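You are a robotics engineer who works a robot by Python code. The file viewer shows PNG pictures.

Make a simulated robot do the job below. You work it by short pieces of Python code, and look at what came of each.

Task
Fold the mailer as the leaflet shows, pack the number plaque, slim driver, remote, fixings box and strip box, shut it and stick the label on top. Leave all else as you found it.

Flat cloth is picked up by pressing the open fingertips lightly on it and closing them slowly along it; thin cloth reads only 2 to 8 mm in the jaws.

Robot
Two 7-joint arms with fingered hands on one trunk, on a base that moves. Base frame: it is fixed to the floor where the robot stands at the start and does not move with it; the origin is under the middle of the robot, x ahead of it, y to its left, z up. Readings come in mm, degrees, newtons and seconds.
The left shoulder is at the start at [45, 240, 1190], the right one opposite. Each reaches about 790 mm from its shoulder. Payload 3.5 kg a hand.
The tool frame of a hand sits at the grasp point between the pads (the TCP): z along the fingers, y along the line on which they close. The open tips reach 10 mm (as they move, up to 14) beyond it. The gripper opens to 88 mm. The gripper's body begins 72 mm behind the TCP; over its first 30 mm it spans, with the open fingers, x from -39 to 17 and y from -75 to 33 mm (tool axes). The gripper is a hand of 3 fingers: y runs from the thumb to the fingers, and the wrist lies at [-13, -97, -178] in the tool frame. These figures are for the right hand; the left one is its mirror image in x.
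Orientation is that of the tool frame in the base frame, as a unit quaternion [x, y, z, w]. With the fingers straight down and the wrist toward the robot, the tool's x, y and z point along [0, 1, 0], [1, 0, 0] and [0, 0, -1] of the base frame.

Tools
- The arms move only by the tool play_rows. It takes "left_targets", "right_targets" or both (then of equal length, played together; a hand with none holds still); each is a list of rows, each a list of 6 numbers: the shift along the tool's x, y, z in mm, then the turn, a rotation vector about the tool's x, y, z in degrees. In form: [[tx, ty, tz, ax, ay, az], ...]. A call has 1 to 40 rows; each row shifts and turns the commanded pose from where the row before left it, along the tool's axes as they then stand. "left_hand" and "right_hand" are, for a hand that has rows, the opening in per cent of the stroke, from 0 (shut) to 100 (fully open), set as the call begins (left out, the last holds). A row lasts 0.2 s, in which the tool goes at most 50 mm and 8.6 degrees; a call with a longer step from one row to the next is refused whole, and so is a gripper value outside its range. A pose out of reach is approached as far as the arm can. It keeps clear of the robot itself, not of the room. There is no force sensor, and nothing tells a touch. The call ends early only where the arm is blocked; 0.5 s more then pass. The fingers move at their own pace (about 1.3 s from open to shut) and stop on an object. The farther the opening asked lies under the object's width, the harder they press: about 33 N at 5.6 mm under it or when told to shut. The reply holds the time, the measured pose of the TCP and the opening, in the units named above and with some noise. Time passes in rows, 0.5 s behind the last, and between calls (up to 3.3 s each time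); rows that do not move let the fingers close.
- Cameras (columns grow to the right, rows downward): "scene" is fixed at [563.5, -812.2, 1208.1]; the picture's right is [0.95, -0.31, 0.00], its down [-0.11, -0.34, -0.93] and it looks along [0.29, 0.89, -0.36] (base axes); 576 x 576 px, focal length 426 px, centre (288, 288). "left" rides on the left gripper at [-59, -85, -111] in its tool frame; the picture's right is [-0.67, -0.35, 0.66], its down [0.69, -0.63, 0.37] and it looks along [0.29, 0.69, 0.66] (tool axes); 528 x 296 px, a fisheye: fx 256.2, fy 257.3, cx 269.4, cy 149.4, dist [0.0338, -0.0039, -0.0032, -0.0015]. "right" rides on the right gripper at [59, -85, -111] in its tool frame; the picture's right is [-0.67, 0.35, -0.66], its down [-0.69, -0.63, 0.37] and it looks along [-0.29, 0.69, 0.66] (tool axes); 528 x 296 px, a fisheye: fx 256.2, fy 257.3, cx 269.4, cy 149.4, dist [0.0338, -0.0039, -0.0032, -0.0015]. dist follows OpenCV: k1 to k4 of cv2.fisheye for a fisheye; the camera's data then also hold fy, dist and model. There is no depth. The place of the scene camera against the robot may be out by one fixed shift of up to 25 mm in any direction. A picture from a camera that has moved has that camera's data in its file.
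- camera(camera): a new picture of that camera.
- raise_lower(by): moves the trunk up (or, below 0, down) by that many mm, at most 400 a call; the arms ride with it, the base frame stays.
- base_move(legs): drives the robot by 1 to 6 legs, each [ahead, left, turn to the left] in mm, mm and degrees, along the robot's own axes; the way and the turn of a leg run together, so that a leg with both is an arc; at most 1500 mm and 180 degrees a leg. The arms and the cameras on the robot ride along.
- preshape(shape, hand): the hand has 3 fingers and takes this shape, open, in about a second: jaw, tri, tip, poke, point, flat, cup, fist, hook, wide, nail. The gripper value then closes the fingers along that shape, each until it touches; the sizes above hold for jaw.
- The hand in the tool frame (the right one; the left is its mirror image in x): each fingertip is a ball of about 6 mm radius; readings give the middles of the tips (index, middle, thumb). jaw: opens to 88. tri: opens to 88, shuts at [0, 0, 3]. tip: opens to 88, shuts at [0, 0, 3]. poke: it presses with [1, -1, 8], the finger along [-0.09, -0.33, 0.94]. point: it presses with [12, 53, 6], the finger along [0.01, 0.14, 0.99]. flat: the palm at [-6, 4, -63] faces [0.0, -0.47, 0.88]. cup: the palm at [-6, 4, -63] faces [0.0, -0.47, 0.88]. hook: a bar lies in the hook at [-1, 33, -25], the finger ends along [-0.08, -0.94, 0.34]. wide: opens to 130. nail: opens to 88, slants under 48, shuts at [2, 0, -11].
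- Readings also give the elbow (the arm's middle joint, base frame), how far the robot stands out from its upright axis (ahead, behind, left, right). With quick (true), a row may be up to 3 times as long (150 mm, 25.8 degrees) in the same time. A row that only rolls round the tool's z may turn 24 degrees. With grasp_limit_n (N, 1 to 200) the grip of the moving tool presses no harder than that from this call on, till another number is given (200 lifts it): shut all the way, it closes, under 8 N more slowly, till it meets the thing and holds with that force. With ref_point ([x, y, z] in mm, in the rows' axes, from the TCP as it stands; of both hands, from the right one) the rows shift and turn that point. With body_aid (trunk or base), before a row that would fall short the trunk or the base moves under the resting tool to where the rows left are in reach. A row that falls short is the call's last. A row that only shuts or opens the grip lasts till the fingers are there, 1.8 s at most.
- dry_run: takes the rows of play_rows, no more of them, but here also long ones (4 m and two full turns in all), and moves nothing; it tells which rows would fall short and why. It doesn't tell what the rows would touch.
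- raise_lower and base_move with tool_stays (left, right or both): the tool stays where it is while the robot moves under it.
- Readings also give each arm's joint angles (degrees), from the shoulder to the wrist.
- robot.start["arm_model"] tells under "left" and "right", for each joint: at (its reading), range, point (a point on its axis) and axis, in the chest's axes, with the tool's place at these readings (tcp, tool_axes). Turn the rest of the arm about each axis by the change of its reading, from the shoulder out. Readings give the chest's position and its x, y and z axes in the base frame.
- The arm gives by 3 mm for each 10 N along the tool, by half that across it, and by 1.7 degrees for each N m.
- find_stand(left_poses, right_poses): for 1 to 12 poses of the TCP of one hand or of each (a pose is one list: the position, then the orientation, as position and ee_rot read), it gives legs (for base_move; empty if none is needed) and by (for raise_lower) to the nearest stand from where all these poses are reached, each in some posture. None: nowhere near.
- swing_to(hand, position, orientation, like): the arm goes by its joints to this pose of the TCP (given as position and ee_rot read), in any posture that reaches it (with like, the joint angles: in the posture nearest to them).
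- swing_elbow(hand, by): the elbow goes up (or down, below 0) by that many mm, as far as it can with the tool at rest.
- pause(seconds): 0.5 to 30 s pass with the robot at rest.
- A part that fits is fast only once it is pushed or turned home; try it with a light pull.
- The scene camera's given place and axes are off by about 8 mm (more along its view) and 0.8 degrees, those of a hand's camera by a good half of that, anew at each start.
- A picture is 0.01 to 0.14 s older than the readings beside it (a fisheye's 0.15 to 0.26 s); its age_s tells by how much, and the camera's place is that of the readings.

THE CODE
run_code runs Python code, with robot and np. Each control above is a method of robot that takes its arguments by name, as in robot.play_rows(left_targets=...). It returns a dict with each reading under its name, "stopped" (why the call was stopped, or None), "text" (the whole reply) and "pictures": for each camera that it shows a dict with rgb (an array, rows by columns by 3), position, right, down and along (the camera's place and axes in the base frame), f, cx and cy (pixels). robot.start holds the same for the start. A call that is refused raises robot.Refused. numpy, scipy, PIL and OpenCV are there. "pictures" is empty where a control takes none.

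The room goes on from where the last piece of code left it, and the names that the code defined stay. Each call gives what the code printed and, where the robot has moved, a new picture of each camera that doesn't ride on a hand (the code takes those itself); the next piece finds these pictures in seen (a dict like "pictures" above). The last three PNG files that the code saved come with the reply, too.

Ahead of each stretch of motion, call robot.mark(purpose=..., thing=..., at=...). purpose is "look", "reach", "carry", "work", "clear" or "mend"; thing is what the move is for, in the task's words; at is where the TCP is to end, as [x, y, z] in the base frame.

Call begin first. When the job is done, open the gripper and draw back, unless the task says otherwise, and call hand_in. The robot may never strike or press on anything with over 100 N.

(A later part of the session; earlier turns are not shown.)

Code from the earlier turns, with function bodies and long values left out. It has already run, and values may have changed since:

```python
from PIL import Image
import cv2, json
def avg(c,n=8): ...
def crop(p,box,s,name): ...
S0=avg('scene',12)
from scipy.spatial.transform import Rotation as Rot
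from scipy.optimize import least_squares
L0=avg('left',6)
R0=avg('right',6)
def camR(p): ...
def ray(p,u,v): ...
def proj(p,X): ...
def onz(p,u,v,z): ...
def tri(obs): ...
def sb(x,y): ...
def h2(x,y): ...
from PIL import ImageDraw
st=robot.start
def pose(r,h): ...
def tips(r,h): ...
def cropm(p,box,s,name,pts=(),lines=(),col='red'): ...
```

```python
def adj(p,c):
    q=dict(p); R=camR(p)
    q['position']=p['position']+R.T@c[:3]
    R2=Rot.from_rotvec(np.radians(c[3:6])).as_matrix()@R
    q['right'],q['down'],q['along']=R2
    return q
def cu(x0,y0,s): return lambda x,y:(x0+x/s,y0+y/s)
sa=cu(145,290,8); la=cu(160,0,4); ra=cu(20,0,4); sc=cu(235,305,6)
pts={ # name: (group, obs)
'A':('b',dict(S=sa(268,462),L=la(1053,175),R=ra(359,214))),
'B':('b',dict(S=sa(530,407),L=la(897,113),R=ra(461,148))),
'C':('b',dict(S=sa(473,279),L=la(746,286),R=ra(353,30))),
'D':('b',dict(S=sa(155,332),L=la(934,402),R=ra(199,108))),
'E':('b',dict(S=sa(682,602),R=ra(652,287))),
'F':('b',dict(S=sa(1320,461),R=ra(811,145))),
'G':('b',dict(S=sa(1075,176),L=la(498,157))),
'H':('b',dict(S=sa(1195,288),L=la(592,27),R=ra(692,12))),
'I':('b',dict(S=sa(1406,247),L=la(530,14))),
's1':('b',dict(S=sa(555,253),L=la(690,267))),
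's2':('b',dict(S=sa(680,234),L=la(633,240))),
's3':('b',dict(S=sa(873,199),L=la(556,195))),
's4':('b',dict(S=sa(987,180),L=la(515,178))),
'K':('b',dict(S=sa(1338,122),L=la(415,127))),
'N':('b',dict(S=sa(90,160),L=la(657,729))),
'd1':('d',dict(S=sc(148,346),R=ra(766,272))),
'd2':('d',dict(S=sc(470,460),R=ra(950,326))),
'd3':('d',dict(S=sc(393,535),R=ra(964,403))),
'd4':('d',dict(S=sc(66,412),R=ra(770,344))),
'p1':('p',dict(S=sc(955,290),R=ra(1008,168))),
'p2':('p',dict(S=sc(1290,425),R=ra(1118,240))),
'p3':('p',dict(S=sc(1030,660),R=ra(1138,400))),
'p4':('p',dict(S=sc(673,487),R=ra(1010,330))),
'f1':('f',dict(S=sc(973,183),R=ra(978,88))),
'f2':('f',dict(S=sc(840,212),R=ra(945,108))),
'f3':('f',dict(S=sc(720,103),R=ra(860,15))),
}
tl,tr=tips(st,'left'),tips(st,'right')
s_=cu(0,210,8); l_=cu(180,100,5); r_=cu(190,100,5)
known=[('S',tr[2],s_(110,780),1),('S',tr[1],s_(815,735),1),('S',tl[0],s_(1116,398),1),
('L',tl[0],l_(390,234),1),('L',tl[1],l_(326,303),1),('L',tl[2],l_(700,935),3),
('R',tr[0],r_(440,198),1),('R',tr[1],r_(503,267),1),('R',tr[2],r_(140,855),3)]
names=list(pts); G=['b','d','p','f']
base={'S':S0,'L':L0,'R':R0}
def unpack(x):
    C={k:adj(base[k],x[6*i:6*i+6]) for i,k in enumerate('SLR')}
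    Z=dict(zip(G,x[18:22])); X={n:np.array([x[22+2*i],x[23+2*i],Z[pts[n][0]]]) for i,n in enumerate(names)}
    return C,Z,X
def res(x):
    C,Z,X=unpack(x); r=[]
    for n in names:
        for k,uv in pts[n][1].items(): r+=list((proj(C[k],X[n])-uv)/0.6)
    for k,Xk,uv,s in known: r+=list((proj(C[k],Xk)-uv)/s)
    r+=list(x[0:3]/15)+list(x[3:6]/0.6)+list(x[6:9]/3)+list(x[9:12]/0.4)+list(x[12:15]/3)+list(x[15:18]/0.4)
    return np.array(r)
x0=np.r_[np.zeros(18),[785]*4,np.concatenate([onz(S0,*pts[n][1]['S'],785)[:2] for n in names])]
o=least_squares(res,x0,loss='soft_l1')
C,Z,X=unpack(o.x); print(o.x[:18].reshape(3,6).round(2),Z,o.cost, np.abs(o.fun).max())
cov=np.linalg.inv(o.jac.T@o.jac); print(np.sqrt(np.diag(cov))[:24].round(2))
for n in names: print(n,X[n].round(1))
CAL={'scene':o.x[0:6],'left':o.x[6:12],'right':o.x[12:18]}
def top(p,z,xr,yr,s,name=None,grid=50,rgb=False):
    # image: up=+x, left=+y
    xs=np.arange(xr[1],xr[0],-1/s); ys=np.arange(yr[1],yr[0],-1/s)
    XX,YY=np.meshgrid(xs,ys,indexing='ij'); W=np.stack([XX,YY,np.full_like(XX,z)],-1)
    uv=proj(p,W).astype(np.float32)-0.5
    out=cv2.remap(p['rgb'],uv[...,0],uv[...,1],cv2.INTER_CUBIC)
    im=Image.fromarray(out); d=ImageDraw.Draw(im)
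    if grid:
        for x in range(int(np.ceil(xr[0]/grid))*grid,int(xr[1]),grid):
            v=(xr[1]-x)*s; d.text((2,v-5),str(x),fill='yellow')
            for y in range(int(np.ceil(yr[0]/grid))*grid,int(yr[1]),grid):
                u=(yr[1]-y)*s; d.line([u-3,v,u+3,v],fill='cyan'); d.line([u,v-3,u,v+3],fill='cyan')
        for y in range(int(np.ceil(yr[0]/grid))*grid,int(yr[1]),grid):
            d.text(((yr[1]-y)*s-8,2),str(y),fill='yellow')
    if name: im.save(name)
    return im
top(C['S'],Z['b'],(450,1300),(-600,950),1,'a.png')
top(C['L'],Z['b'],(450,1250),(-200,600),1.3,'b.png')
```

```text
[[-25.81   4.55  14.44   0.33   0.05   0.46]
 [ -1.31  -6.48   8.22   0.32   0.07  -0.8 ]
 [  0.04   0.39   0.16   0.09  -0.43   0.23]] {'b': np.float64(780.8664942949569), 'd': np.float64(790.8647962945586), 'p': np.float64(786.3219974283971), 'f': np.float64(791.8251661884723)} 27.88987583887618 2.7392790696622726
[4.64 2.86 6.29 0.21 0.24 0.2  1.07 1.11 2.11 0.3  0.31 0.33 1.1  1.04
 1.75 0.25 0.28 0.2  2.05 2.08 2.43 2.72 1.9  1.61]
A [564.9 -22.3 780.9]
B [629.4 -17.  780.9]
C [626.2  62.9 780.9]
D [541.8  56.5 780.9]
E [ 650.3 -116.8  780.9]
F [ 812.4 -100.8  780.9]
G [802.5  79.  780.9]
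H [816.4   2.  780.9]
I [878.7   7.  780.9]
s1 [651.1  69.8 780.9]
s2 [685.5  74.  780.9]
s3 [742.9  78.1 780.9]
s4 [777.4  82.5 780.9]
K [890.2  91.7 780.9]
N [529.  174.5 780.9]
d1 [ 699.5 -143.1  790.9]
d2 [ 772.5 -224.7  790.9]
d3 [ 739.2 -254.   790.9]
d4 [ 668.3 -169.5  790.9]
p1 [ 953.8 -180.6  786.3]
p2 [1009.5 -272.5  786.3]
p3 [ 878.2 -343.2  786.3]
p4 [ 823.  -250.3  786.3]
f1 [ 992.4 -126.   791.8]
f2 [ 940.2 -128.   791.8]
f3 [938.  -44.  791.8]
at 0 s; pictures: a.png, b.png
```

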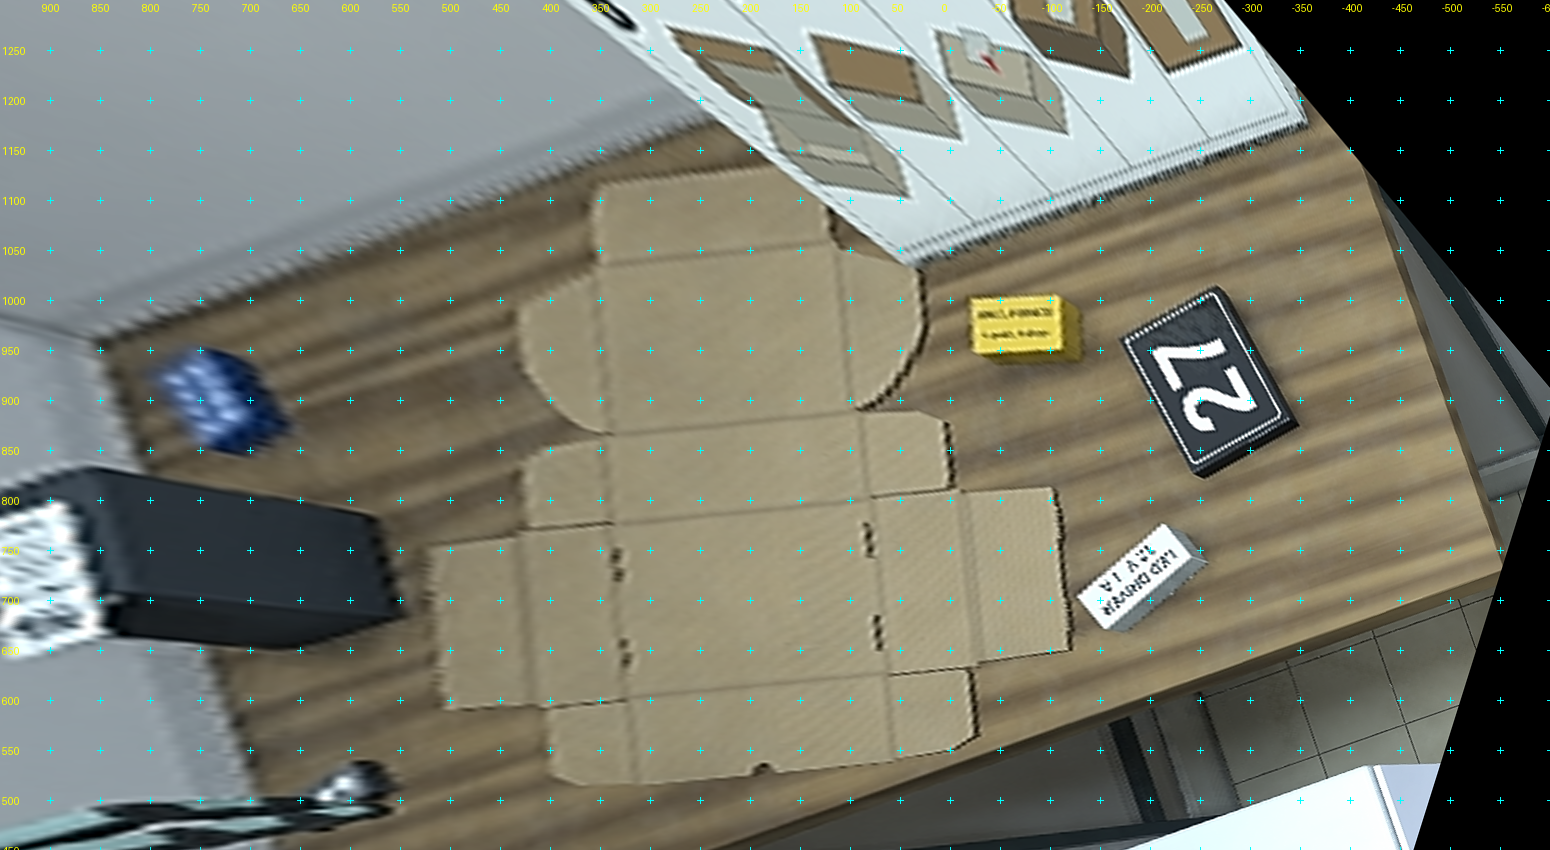

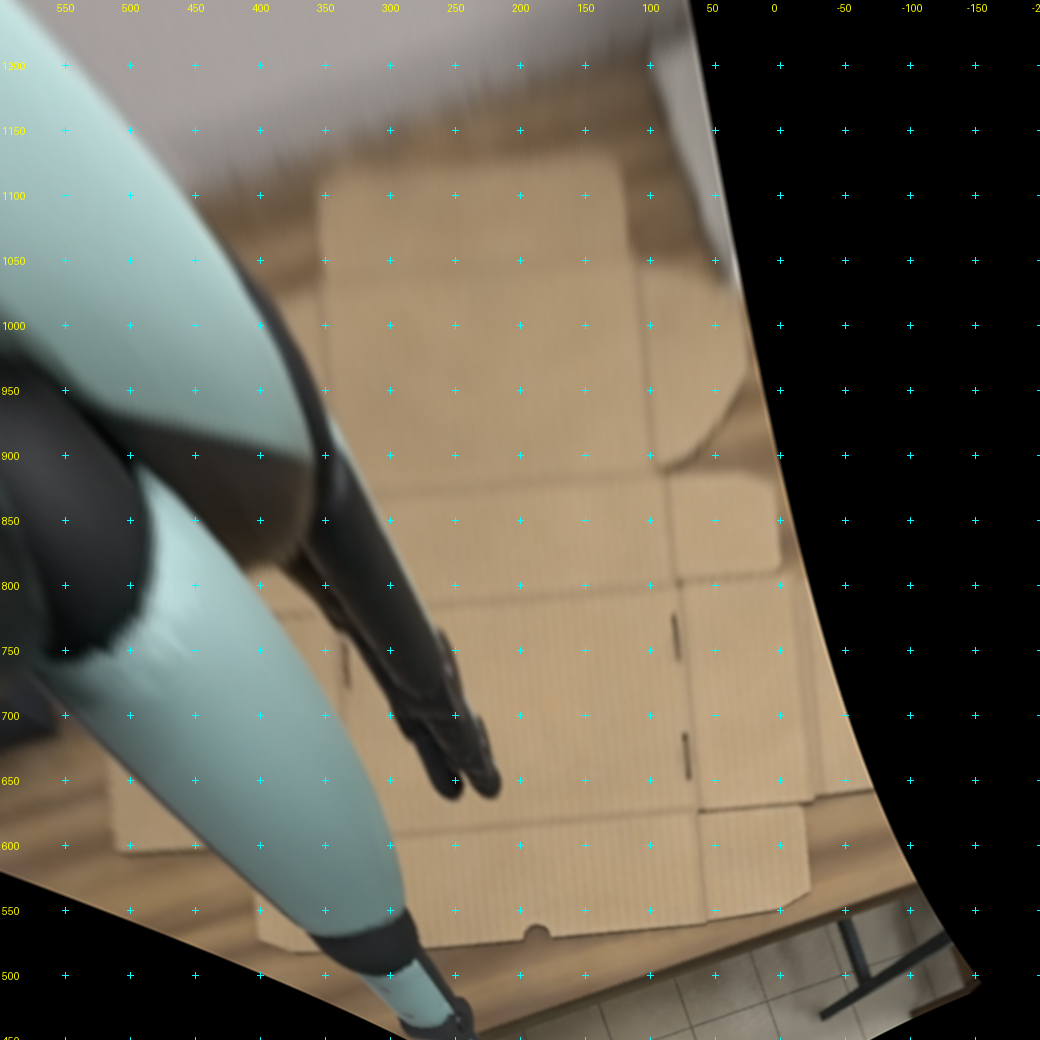

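```python
for n in names[:15]:
    print(n,tri([(C[k],*uv) for k,uv in pts[n][1].items()])[0])
S=C['S']
ZT=778
for nm,uv in dict(tfr=(395,573),tbl=(262,231.5),tfl=(95,259),fr2=(111,293),cabA=(75,343),cabB=(178,518),cabC=(0,361)).items():
    print(nm,onz(S,*uv,ZT).round(0))
# cabinet corner by two views
print(tri([(S,75,343),(C['R'],527/2,533/2)]))
print('floor',onz(S,135,447,0).round(),onz(S,217,413,0).round(), onz(S,470,570,0).round())
top(C['R'],0,(-200,1400),(-1200,600),0.6,'a.png',100)
top(C['L'],0,(-200,1400),(-1200,600),0.6,'b.png',100)
top(S,ZT,(0,1400),(-900,1000),0.6,'c.png',100)
```

```text
A [565.2 -22.3 780.2]
B [629.2 -16.5 780.6]
C [626.6  62.9 780.4]
D [542.   56.5 780.5]
E [ 651.  -116.1  779.5]
F [ 812.9 -100.3  780.1]
G [803.2  79.3 780.2]
H [815.6   1.7 781.6]
I [878.9   7.1 780.5]
s1 [650.   69.7 782.2]
s2 [685.6  74.  780.7]
s3 [742.3  78.  782. ]
s4 [777.4  82.6 781.1]
K [890.3  91.9 780.9]
N [528.8 174.5 780.8]
tfr [ 737. -548.  778.]
tbl [962. 857. 778.]
tfl [352. 651. 778.]
fr2 [420. 325. 778.]
cabA [367.  61. 778.]
cabB [ 535. -418.  778.]
cabC [244.  26. 778.]
(array([ 422.3, -291.9,  945.6]), [array([-15.3,   6.7]), array([  6.1, -21.7])])
floor [383. 656.   0.] [723. 770.   0.] [1306. -151.    0.]
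at 0 s; pictures: a.png, b.png, c.png
```

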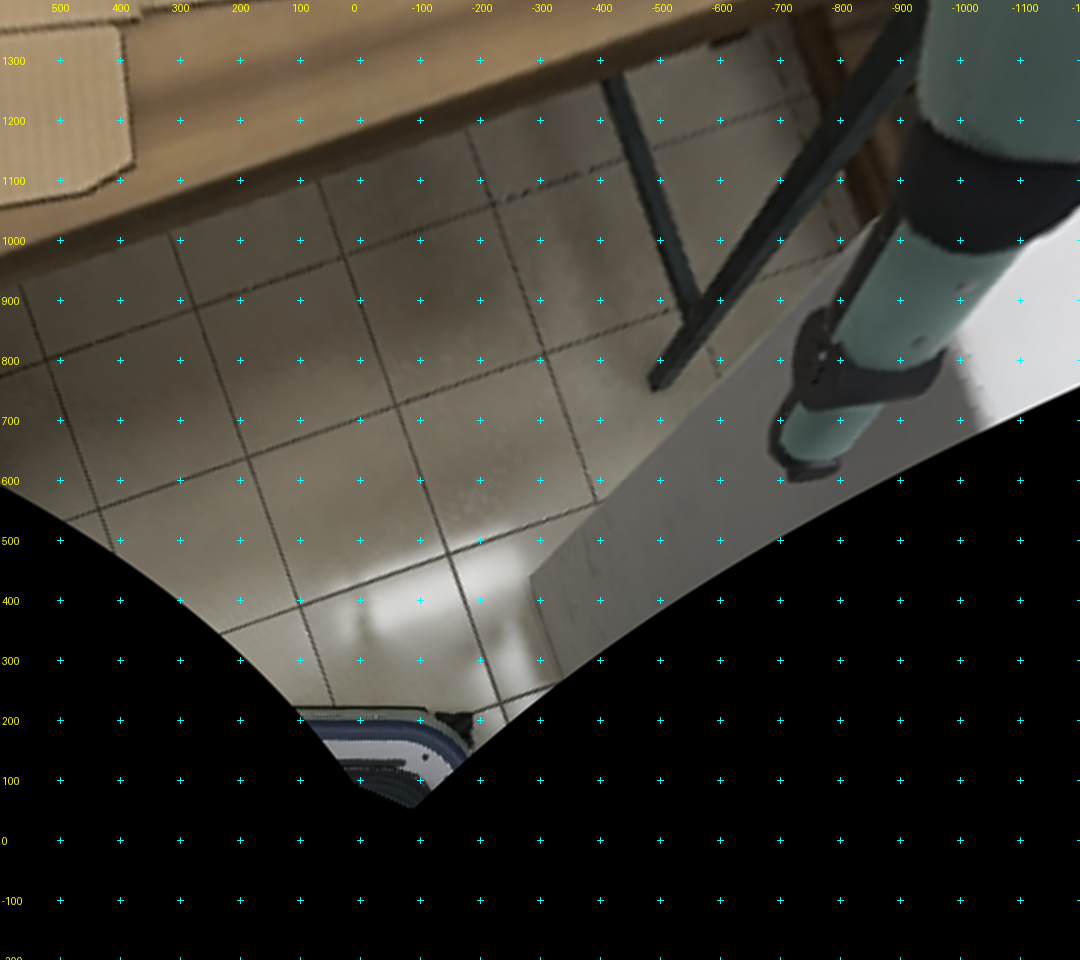

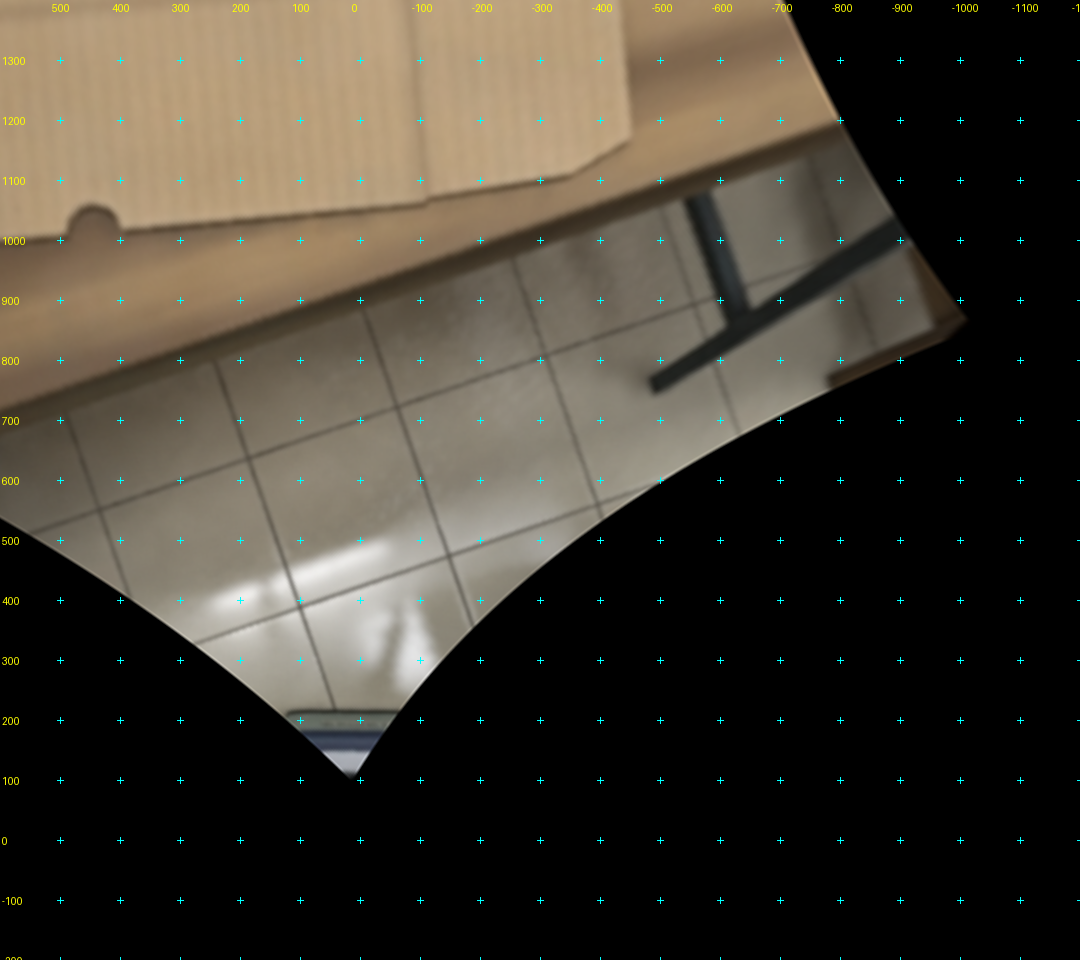

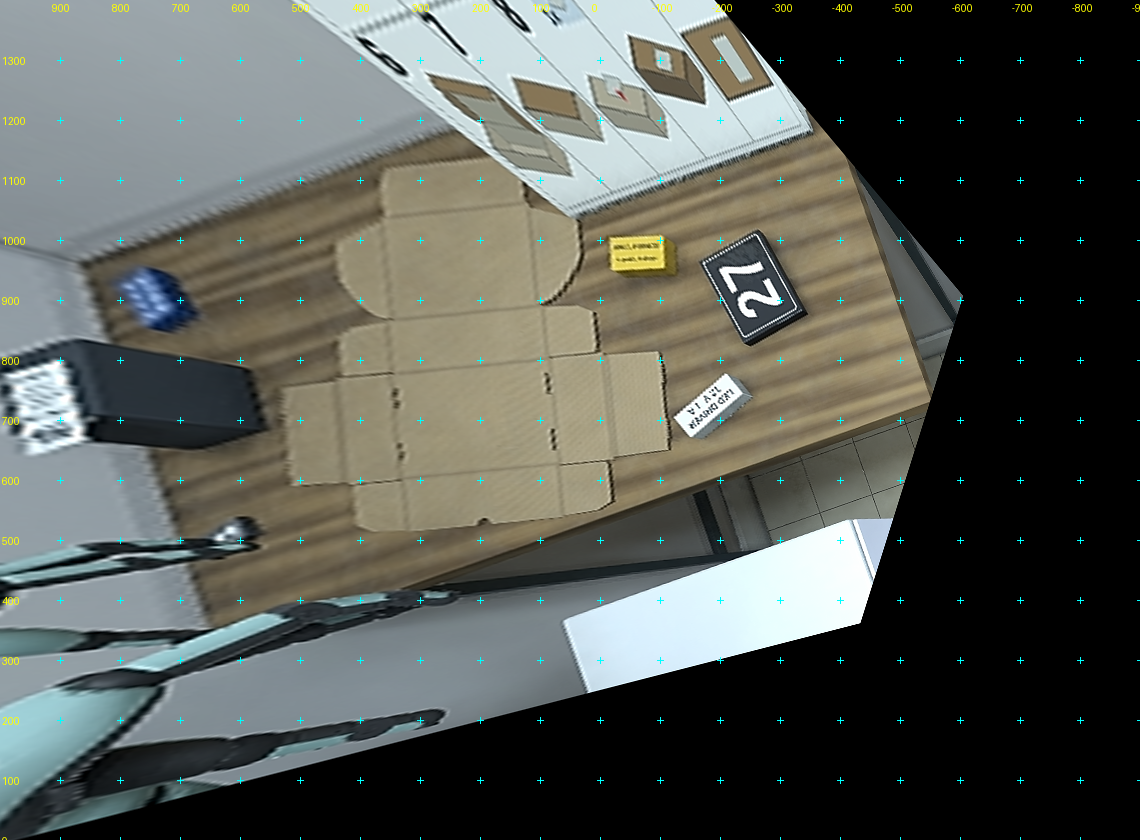

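```python
AM=robot.start['arm_model']
def rv(axis,deg): 
    a=np.asarray(axis,float); return Rot.from_rotvec(a/np.linalg.norm(a)*np.radians(deg)).as_matrix()
def _rod(a,t):
    K=np.array([[0,-a[2],a[1]],[a[2],0,-a[0]],[-a[1],a[0],0]]); return np.eye(3)+np.sin(t)*K+(1-np.cos(t))*K@K
_A={h:dict(at=np.array(AM[h]['at']),pt=np.array(AM[h]['point']),ax=np.array([np.array(a)/np.linalg.norm(a) for a in AM[h]['axis']]),
    tcp=np.array(AM[h]['tcp']),R=np.array(AM[h]['tool_axes']).T,rng=np.array(AM[h]['range'])) for h in AM}
def fk(h,q,ch):
    m=_A[h]; R=ch[1].copy(); t=ch[0].copy(); P=[];AX=[]
    for i in range(7):
        P.append(R@m['pt'][i]+t); AX.append(R@m['ax'][i])
        Ri=_rod(m['ax'][i],np.radians(q[i]-m['at'][i])); t=t+R@(m['pt'][i]-Ri@m['pt'][i]); R=R@Ri
    return R@m['tcp']+t,R@m['R'],np.array(P),np.array(AX)
def chest(r): return np.array(r['chest position'],float),np.array(r['chest axes'],float).T
def ik(h,p,R,q0,ch,it=60):
    q=np.array(q0,float); m=_A[h]
    for k in range(it):
        pp,RR,P,AX=fk(h,q,ch)
        e=np.r_[p-pp,200*Rot.from_matrix(R@RR.T).as_rotvec()]
        n=np.linalg.norm(e)
        if n<0.3: break
        J=np.vstack([np.cross(AX,pp-P).T,200*AX.T])
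        if n>60: e=e*60/n
        dq=J.T@np.linalg.solve(J@J.T+100*np.eye(6),e)
        q=np.clip(q+np.degrees(dq),m['rng'][:,0]+1,m['rng'][:,1]-1)
    return q,n,P
ch=chest(st)
for h in ['left','right']:
    p,R,P,AX=fk(h,st[h+'_joint angles'],ch); print(p.round(1),st[h+'_position'],P.round())
def Q(R): return Rot.from_matrix(R).as_quat().tolist()
RD=np.array([[0,1,0],[1,0,0],[0,0,-1.]]).T
for x in [600,650,700,750,800,900]:
    print(x,ik('left',np.array([x,150,785.]),RD,st['left_joint angles'],ch)[1].round(1), robot.find_stand(left_poses=[[x,150,785]+Q(RD)])['text'])
```

```text
[451.8 167.8 914.5] [455.3, 167.9, 912.6] [[  37.  173. 1189.]
 [  44.  240. 1190.]
 [  65.  236. 1102.]
 [ 141.  222.  904.]
 [ 224.  207.  951.]
 [ 355.  181. 1092.]
 [ 388.  181. 1048.]]
[ 418.3 -243.5  989.4] [420.8, -242.7, 986.1] [[  37. -173. 1189.]
 [  47. -240. 1191.]
 [  80. -219. 1109.]
 [ 183. -177.  928.]
 [ 245. -201.  997.]
 [ 321. -256. 1167.]
 [ 354. -256. 1123.]]
600 0.0 legs: []
by: -100.0
650 0.0 legs: []
by: -200.0
700 14.5 legs: [[75.0, 0.0, 0.0]]
by: -100.0
750 138.7 legs: [[75.0, 0.0, 0.0]]
by: -200.0
800 246.8 legs: [[150.0, 0.0, 0.0]]
by: -200.0
900 367.8 legs: [[225.0, 0.0, 0.0]]
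by: -200.0
at 0 s; pictures: scene
```

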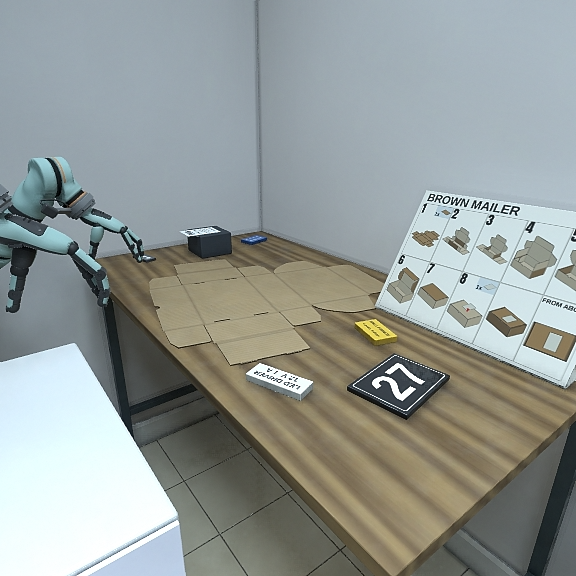

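```python
def rel(p0,R0,p1,R1):
    return list(R0.T@(np.asarray(p1,float)-p0))+list(np.degrees(Rot.from_matrix(R0.T@R1).as_rotvec()))
pl,Rl=pose(st,'left')
for x in [600,630,660,690,720]:
    print(x,robot.dry_run(left_targets=[rel(pl,Rl,[x,150,785],RD)])['text'])
r=robot.dry_run(left_targets=[rel(pl,Rl,[600,150,785],RD)]); print({k:v for k,v in r.items() if k!='pictures'})
import inspect
for f in ['play_rows','dry_run','mark','base_move','preshape']:
    try: print(f,inspect.signature(getattr(robot,f)),getattr(robot,f).__doc__)
    except Exception as e: print(f,e)
```

```text
600 every row is in reach
left fingertips at the last pose, as now bent (base frame): [[648.0, 146.0, 785.0], [649.0, 160.0, 784.0], [549.0, 151.0, 786.0]]
630 every row is in reach
left fingertips at the last pose, as now bent (base frame): [[678.0, 146.0, 785.0], [679.0, 160.0, 784.0], [579.0, 151.0, 786.0]]
660 every row is in reach
left fingertips at the last pose, as now bent (base frame): [[708.0, 146.0, 785.0], [709.0, 160.0, 784.0], [609.0, 151.0, 786.0]]
690 every row is in reach
left fingertips at the last pose, as now bent (base frame): [[738.0, 146.0, 785.0], [739.0, 160.0, 784.0], [639.0, 151.0, 786.0]]
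720 left hand would fall short: row 1 (row 1: the arm is stretched; short by 25.0 mm and 0.0 degrees; the last pose is in reach with the trunk moved by -100.0 mm; with body_aid the robot looks for a place from which the rows are in reach)
left fingertips at the last pose, as now bent (base frame): [[768.0, 146.0, 785.0], [769.0, 160.0, 784.0], [669.0, 151.0, 786.0]]
{'stopped': None, 'text': 'every row is in reach\nleft fingertips at the last pose, as now bent (base frame): [[648.0, 146.0, 785.0], [649.0, 160.0, 784.0], [549.0, 151.0, 786.0]]', 'every row is in reach': '', 'left fingertips at the last pose, as now bent (base frame)': [[648.0, 146.0, 785.0], [649.0, 160.0, 784.0], [549.0, 151.0, 786.0]]}
play_rows (**given) None
dry_run (**given) None
mark (**given) None
base_move (**given) None
preshape (**given) None
at 0 s; pictures: scene
```

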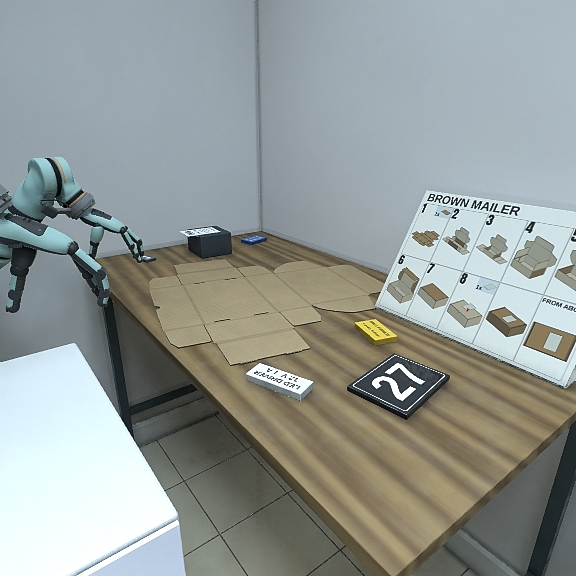

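```python
def Rz(d): return rv([0,0,1],d)
def Rx(d): return rv([1,0,0],d)
def Ry(d): return rv([0,1,0],d)
def ori(yaw,pitch=0,roll=0):
    # yaw: heading of tool y; pitch>0: fingers point toward that heading; roll about tool y
    return Rz(yaw)@RD@Rx(-pitch)@Ry(roll)
print(ori(0,20).round(2))
BOX=dict(o=np.array([701.3,200.7,781.]),a=5.7)
def W(p): return BOX['o']+Rz(BOX['a'])@np.asarray(p,float)
def WR(R): return Rz(BOX['a'])@R
def B(p): return Rz(BOX['a']).T@(np.asarray(p,float)-BOX['o'])
def standch(D,v=0):
    p=W([-D,v,0]); return np.array([p[0],p[1],1192.]),Rz(BOX['a'])@ch[1]
rng=np.random.default_rng(0)
def sols(h,p,R,c,n=25,q0=None):
    out=[]
    for i in range(n):
        qs=np.array(st[h+'_joint angles'] if q0 is None else q0,float)
        if i: qs=np.r_[rng.uniform(0,80),rng.uniform(-15,60),rng.uniform(-50,50),rng.uniform(40,130),rng.uniform(-150,150,3)]
        q,e,P=ik(h,p,R,qs,c,80)
        if e<1: out.append((q.round(),P[3].round()))
    return out
for D in [475,430]:
  c=standch(D)
  for nm,h,p,R in [('front thumb','right',[-150,-50,10],ori(0,15)),('front palmup','right',[-176,-50,40],ori(180,-50)),
    ('notch thumb','right',[210,-150,10],ori(45,20)),('notch palmup','right',[200,-165,25],ori(-135,-45)),('notch palmup90','right',[200,-165,25],ori(-90,-45)),
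    ('side thumb','right',[0,-290,10],ori(90,15)),('side index','right',[0,-290,10],ori(-90,-15)),('roll','right',[0,-125,30],ori(90,0)),('roll2','right',[0,-125,30],ori(-90,0)),('hold','left',[20,80,9],ori(-45))]:
    s=sols(h,W(p),WR(R),c,12); print(D,nm,len(s),s[:2])
```

```text
[[ 0.    0.94  0.34]
 [ 1.    0.    0.  ]
 [ 0.    0.34 -0.94]]
475 front thumb 7 [(array([ -9.,   8., -47., 120., -19., -79.,  69.]), array([ 235., -106.,  893.])), (array([  27.,   29.,  -77.,  121.,  117.,  113., -133.]), array([ 426., -178.,  934.]))]
475 front palmup 9 [(array([  23.,   17.,  -59.,  124.,   70., -145.,  -51.]), array([ 408., -127.,  913.])), (array([  77.,   27., -103.,  125., -163.,   95.,   95.]), array([ 597.,  -91., 1109.]))]
475 notch thumb 0 []
475 notch palmup 0 []
475 notch palmup90 0 []
475 side thumb 11 [(array([  35.,   18.,   27.,   58.,  106., -138.,  -50.]), array([ 482., -145.,  958.])), (array([ 45.,   6.,  57.,  58., 126., 163., -10.]), array([509., -84., 971.]))]
475 side index 10 [(array([  31.,   -9.,   21.,   88.,    8., -127.,  117.]), array([433., -16., 927.])), (array([  33.,  -14.,   29.,   88.,   -3., -121.,  108.]), array([435.,  12., 937.]))]
475 roll 10 [(array([  32.,    4.,    4.,   81.,   85., -125.,  -32.]), array([459., -69., 934.])), (array([  86.,   46., -115.,   82.,  163.,  -32.,  -80.]), array([ 595., -174., 1185.]))]
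475 roll2 7 [(array([  36.,  -22.,    3.,   73.,   -4., -139.,  148.]), array([427.,  63., 957.])), (array([  86.,   22., -105.,   74.,  116., -111., -160.]), array([ 607.,  -52., 1148.]))]
475 hold 10 [(array([ 27.,  13., -21.,  90.,  54., -81.,   6.]), array([381., 456., 924.])), (array([  53.,   42.,  -68.,   91., -145.,   48., -171.]), array([ 463.,  561., 1046.]))]
430 front thumb 8 [(array([-16.,  10., -52., 124., -25., -77.,  71.]), array([ 241., -113.,  904.])), (array([-16.,  10., -52., 124., -25., -78.,  71.]), array([ 242., -114.,  903.]))]
430 front palmup 10 [(array([  18.,   17.,  -65.,  129.,   70., -151.,  -43.]), array([ 427., -127.,  904.])), (array([  4.,   9., -56., 129., 110., 150.,  -8.]), array([347., -97., 888.]))]
430 notch thumb 10 [(array([ 43.,  15.,  -6.,  48.,  81., -53., -47.]), array([ 560., -100.,  979.])), (array([  79.,   33., -124.,   49.,   56.,   27.,   39.]), array([ 642., -121., 1123.]))]
430 notch palmup 8 [(array([  60.,   -7.,   41.,   46.,   10., -103.,  160.]), array([ 584.,   14., 1024.])), (array([  63.,   27.,  -54.,   47., -139.,   85.,  -43.]), array([ 623., -109., 1067.]))]
430 notch palmup90 0 []
430 side thumb 11 [(array([  26.,   16.,   26.,   73.,  116., -145.,  -40.]), array([ 481., -145.,  930.])), (array([  24.,   45.,  -17.,   73., -108.,   97.,   59.]), array([ 477., -262.,  993.]))]
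430 side index 8 [(array([  23.,  -12.,   20.,   99.,    8., -130.,  115.]), array([438.,  -2., 913.])), (array([  99.,   46., -139.,  100., -113.,   56.,  -30.]), array([ 643., -157., 1241.]))]
430 roll 11 [(array([  24.,    2.,    4.,   93.,   88., -132.,  -26.]), array([462., -63., 913.])), (array([ 29.,  28., -24.,  93.,  97., -98., -27.]), array([ 499., -178.,  952.]))]
430 roll2 5 [(array([  27.,  -16.,  -13.,   85.,   59.,  163., -156.]), array([447.,  33., 928.])), (array([  60.,   24.,  -72.,   86.,  121., -163., -126.]), array([ 609.,  -99., 1040.]))]
430 hold 11 [(array([ 20.,  14., -22., 101.,  52., -85.,  10.]), array([388., 464., 909.])), (array([ 20.,  16., -24., 101.,  53., -83.,  12.]), array([391., 473., 913.]))]
at 0 s; pictures: none, as the robot has not moved
```

```python
robot.mark(purpose='reach',thing='mailer',at=[690,370,913])
r=robot.base_move(legs=[[260,146,5.7]])
print(r['text'])
def cam(c,n=3):
    return adj(avg(c,n),CAL[c])
def show(p,name,s=2):
    im=Image.fromarray(p['rgb']); im.resize((int(im.width*s),int(im.height*s)),Image.BICUBIC).save(name)
L1=cam('left');R1=cam('right');S1=cam('scene')
show(L1,'a.png');show(R1,'b.png');crop(S1,(0,130,400,400),3,'c.png')
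```

```text
clock: 2.5
left_position: [689.5, 372.2, 912.0]
left_ee_rot: [0.672, 0.74, -0.001, -0.001]
left_gripper_width: 87.7
left_shape: jaw
left_fingertips: [[-5.0, 49.1, 1.7], [9.0, 50.5, 3.0], [0.1, -49.8, 0.6]]
left_joint angles: [19.9, -1.3, -4.8, 122.9, 37.2, -124.5, 51.3]
left_elbow: [371.9, 393.0, 905.1]
right_position: [696.0, -40.6, 986.8]
right_ee_rot: [0.672, 0.741, -0.001, 0.0]
right_gripper_width: 87.7
right_shape: jaw
right_fingertips: [[5.0, 48.5, 2.7], [-9.5, 50.2, 2.1], [0.2, -50.4, 1.4]]
right_joint angles: [30.4, -11.1, 19.0, 135.5, 61.5, -162.3, 54.0]
right_elbow: [452.4, 3.2, 929.6]
trunk travel left (down, up): [-268.0, 187.0]
robot x, y, heading: [251.5, 161.0, 5.9]
stands out: [520.0, 255.0, 301.0, 312.0]
chest position: [253.2, 160.4, 1192.0]
chest axes: [[0.9905, 0.0976, -0.0966], [-0.0981, 0.9952, -0.0005], [0.096, 0.01, 0.9953]]
at 2 s; pictures: scene, a.png, b.png, c.png
```

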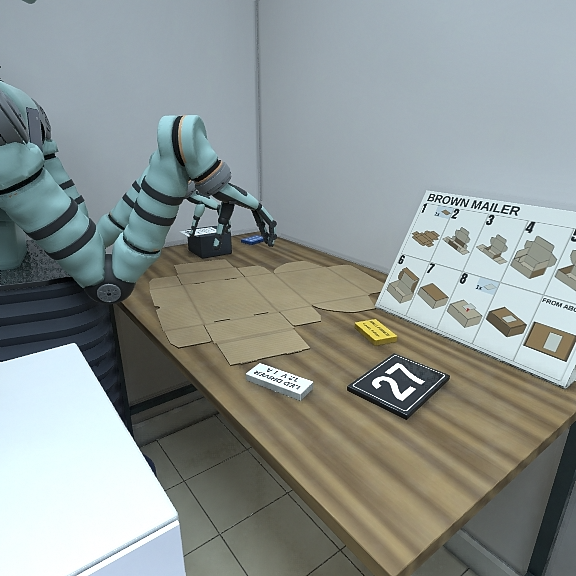

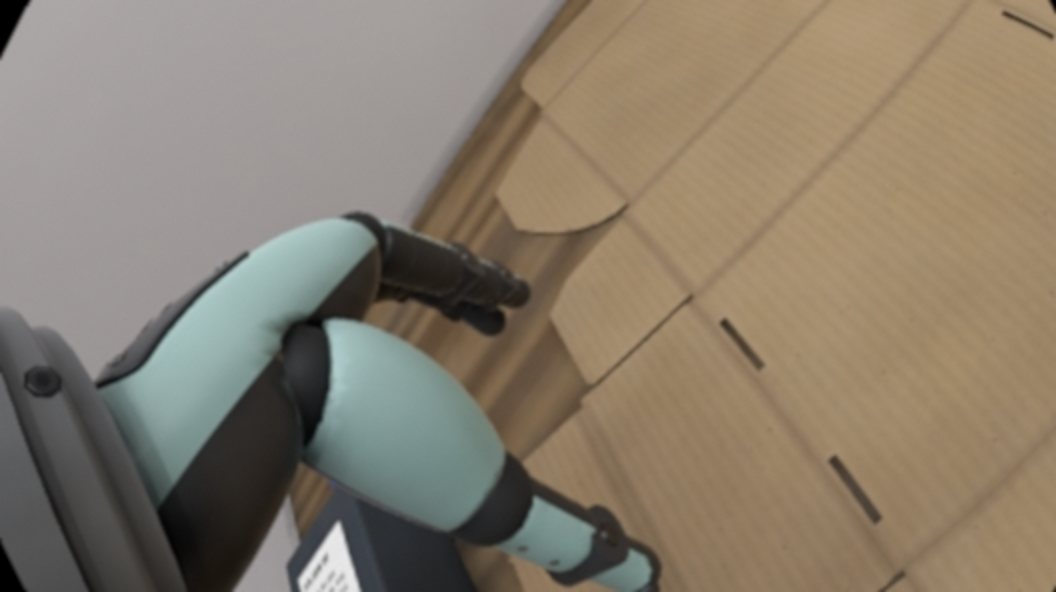

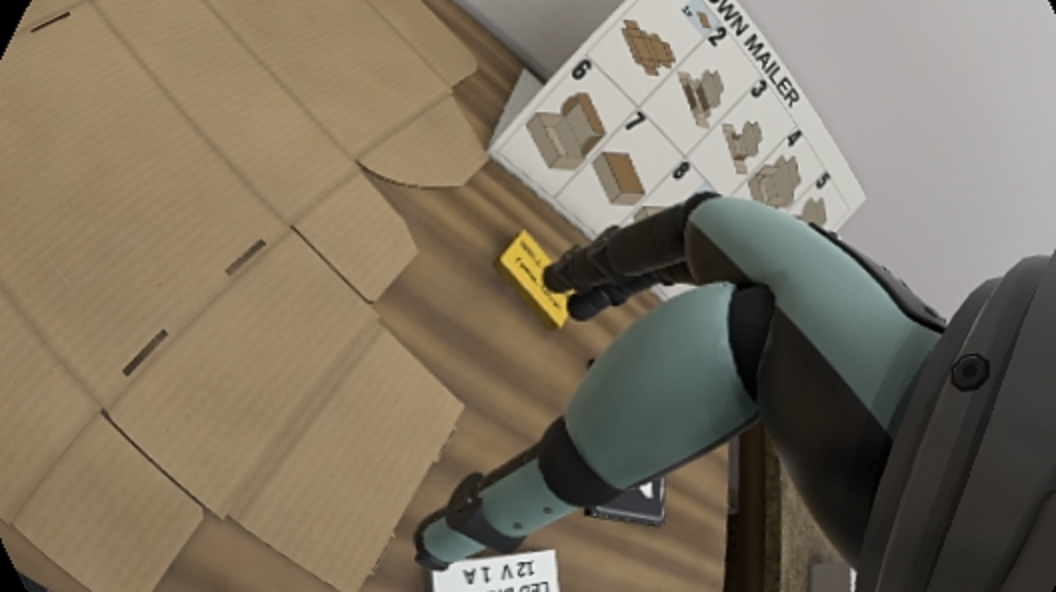

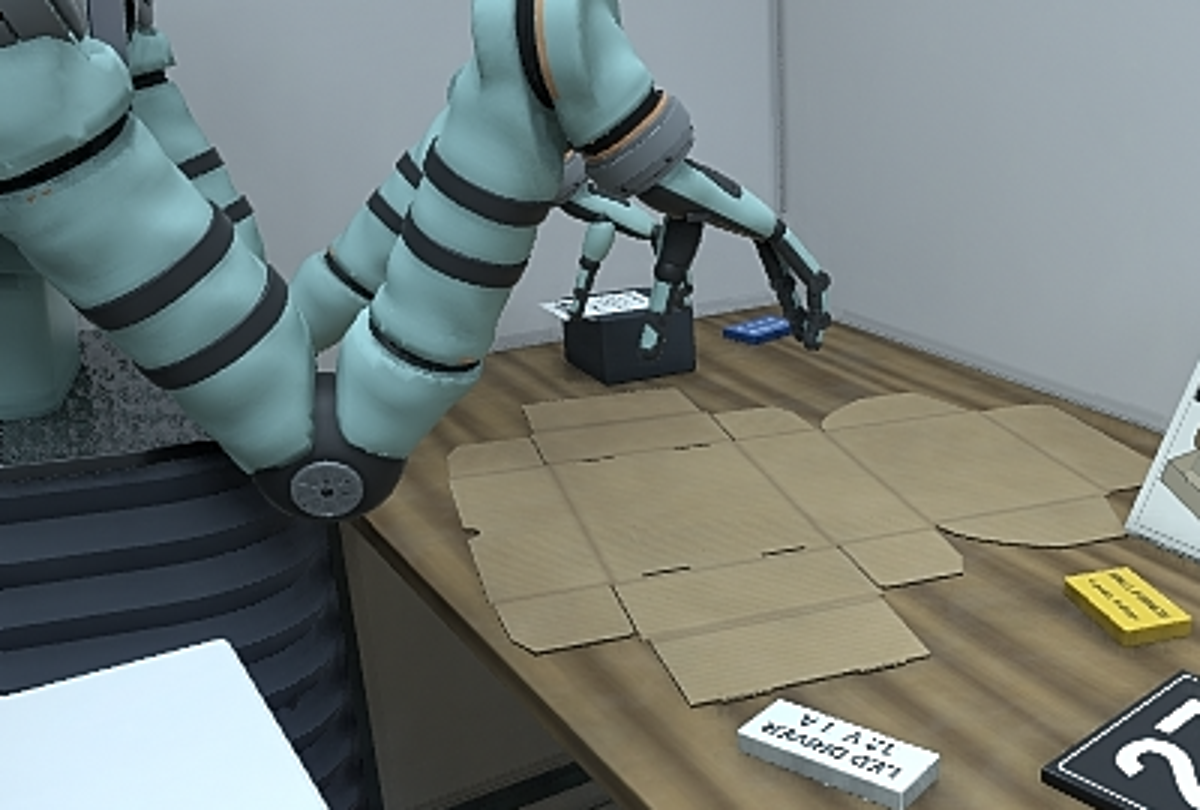

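```python
def topB(p,w,ur,vr,s,name=None,grid=25,lab=50):
    # top view in the box frame: up=+u, left=+v
    xs=ur[1]-(np.arange(int((ur[1]-ur[0])*s))+.5)/s; ys=vr[1]-(np.arange(int((vr[1]-vr[0])*s))+.5)/s
    XX,YY=np.meshgrid(xs,ys,indexing='ij'); Wp=np.stack([XX,YY,np.full_like(XX,w)],-1)@Rz(BOX['a']).T+BOX['o']
    uv=proj(p,Wp).astype(np.float32)-0.5
    out=cv2.remap(p['rgb'],uv[...,0],uv[...,1],cv2.INTER_CUBIC)
    im=Image.fromarray(out); d=ImageDraw.Draw(im)
    if grid:
        for x in range(int(np.ceil(ur[0]/grid))*grid,int(ur[1])+1,grid):
            v=(ur[1]-x)*s
            if x%lab==0: d.text((2,v-5),str(x),fill='yellow')
            for y in range(int(np.ceil(vr[0]/grid))*grid,int(vr[1])+1,grid):
                u=(vr[1]-y)*s; k=3 if (x%lab==0 and y%lab==0) else 1
                d.line([u-k,v,u+k,v],fill='cyan'); d.line([u,v-k,u,v+k],fill='cyan')
        for y in range(int(np.ceil(vr[0]/lab))*lab,int(vr[1]),lab):
            d.text(((vr[1]-y)*s-8,2),str(y),fill='yellow')
    if name: im.save(name)
    return im
topB(R1,0,(-200,450),(-350,200),2,'a.png')
topB(L1,0,(-200,450),(-200,350),2,'b.png')
for uv in [(113,303),(117,350),(125,400),(132,435)]:
    d=ray(S1,*uv); P_=S1['position']+d*np.linspace(700,1400,141)[:,None]
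    dd=np.hypot(P_[:,0]-251.5,P_[:,1]-161); i=dd.argmin(); print(uv,P_[i].round(),dd[i].round())
```

```text
(113, 303) [436. 181. 807.] 186.0
(117, 350) [429. 180. 687.] 179.0
(125, 400) [429. 181. 543.] 179.0
(132, 435) [433. 182. 432.] 182.0
at 2 s; pictures: a.png, b.png
```

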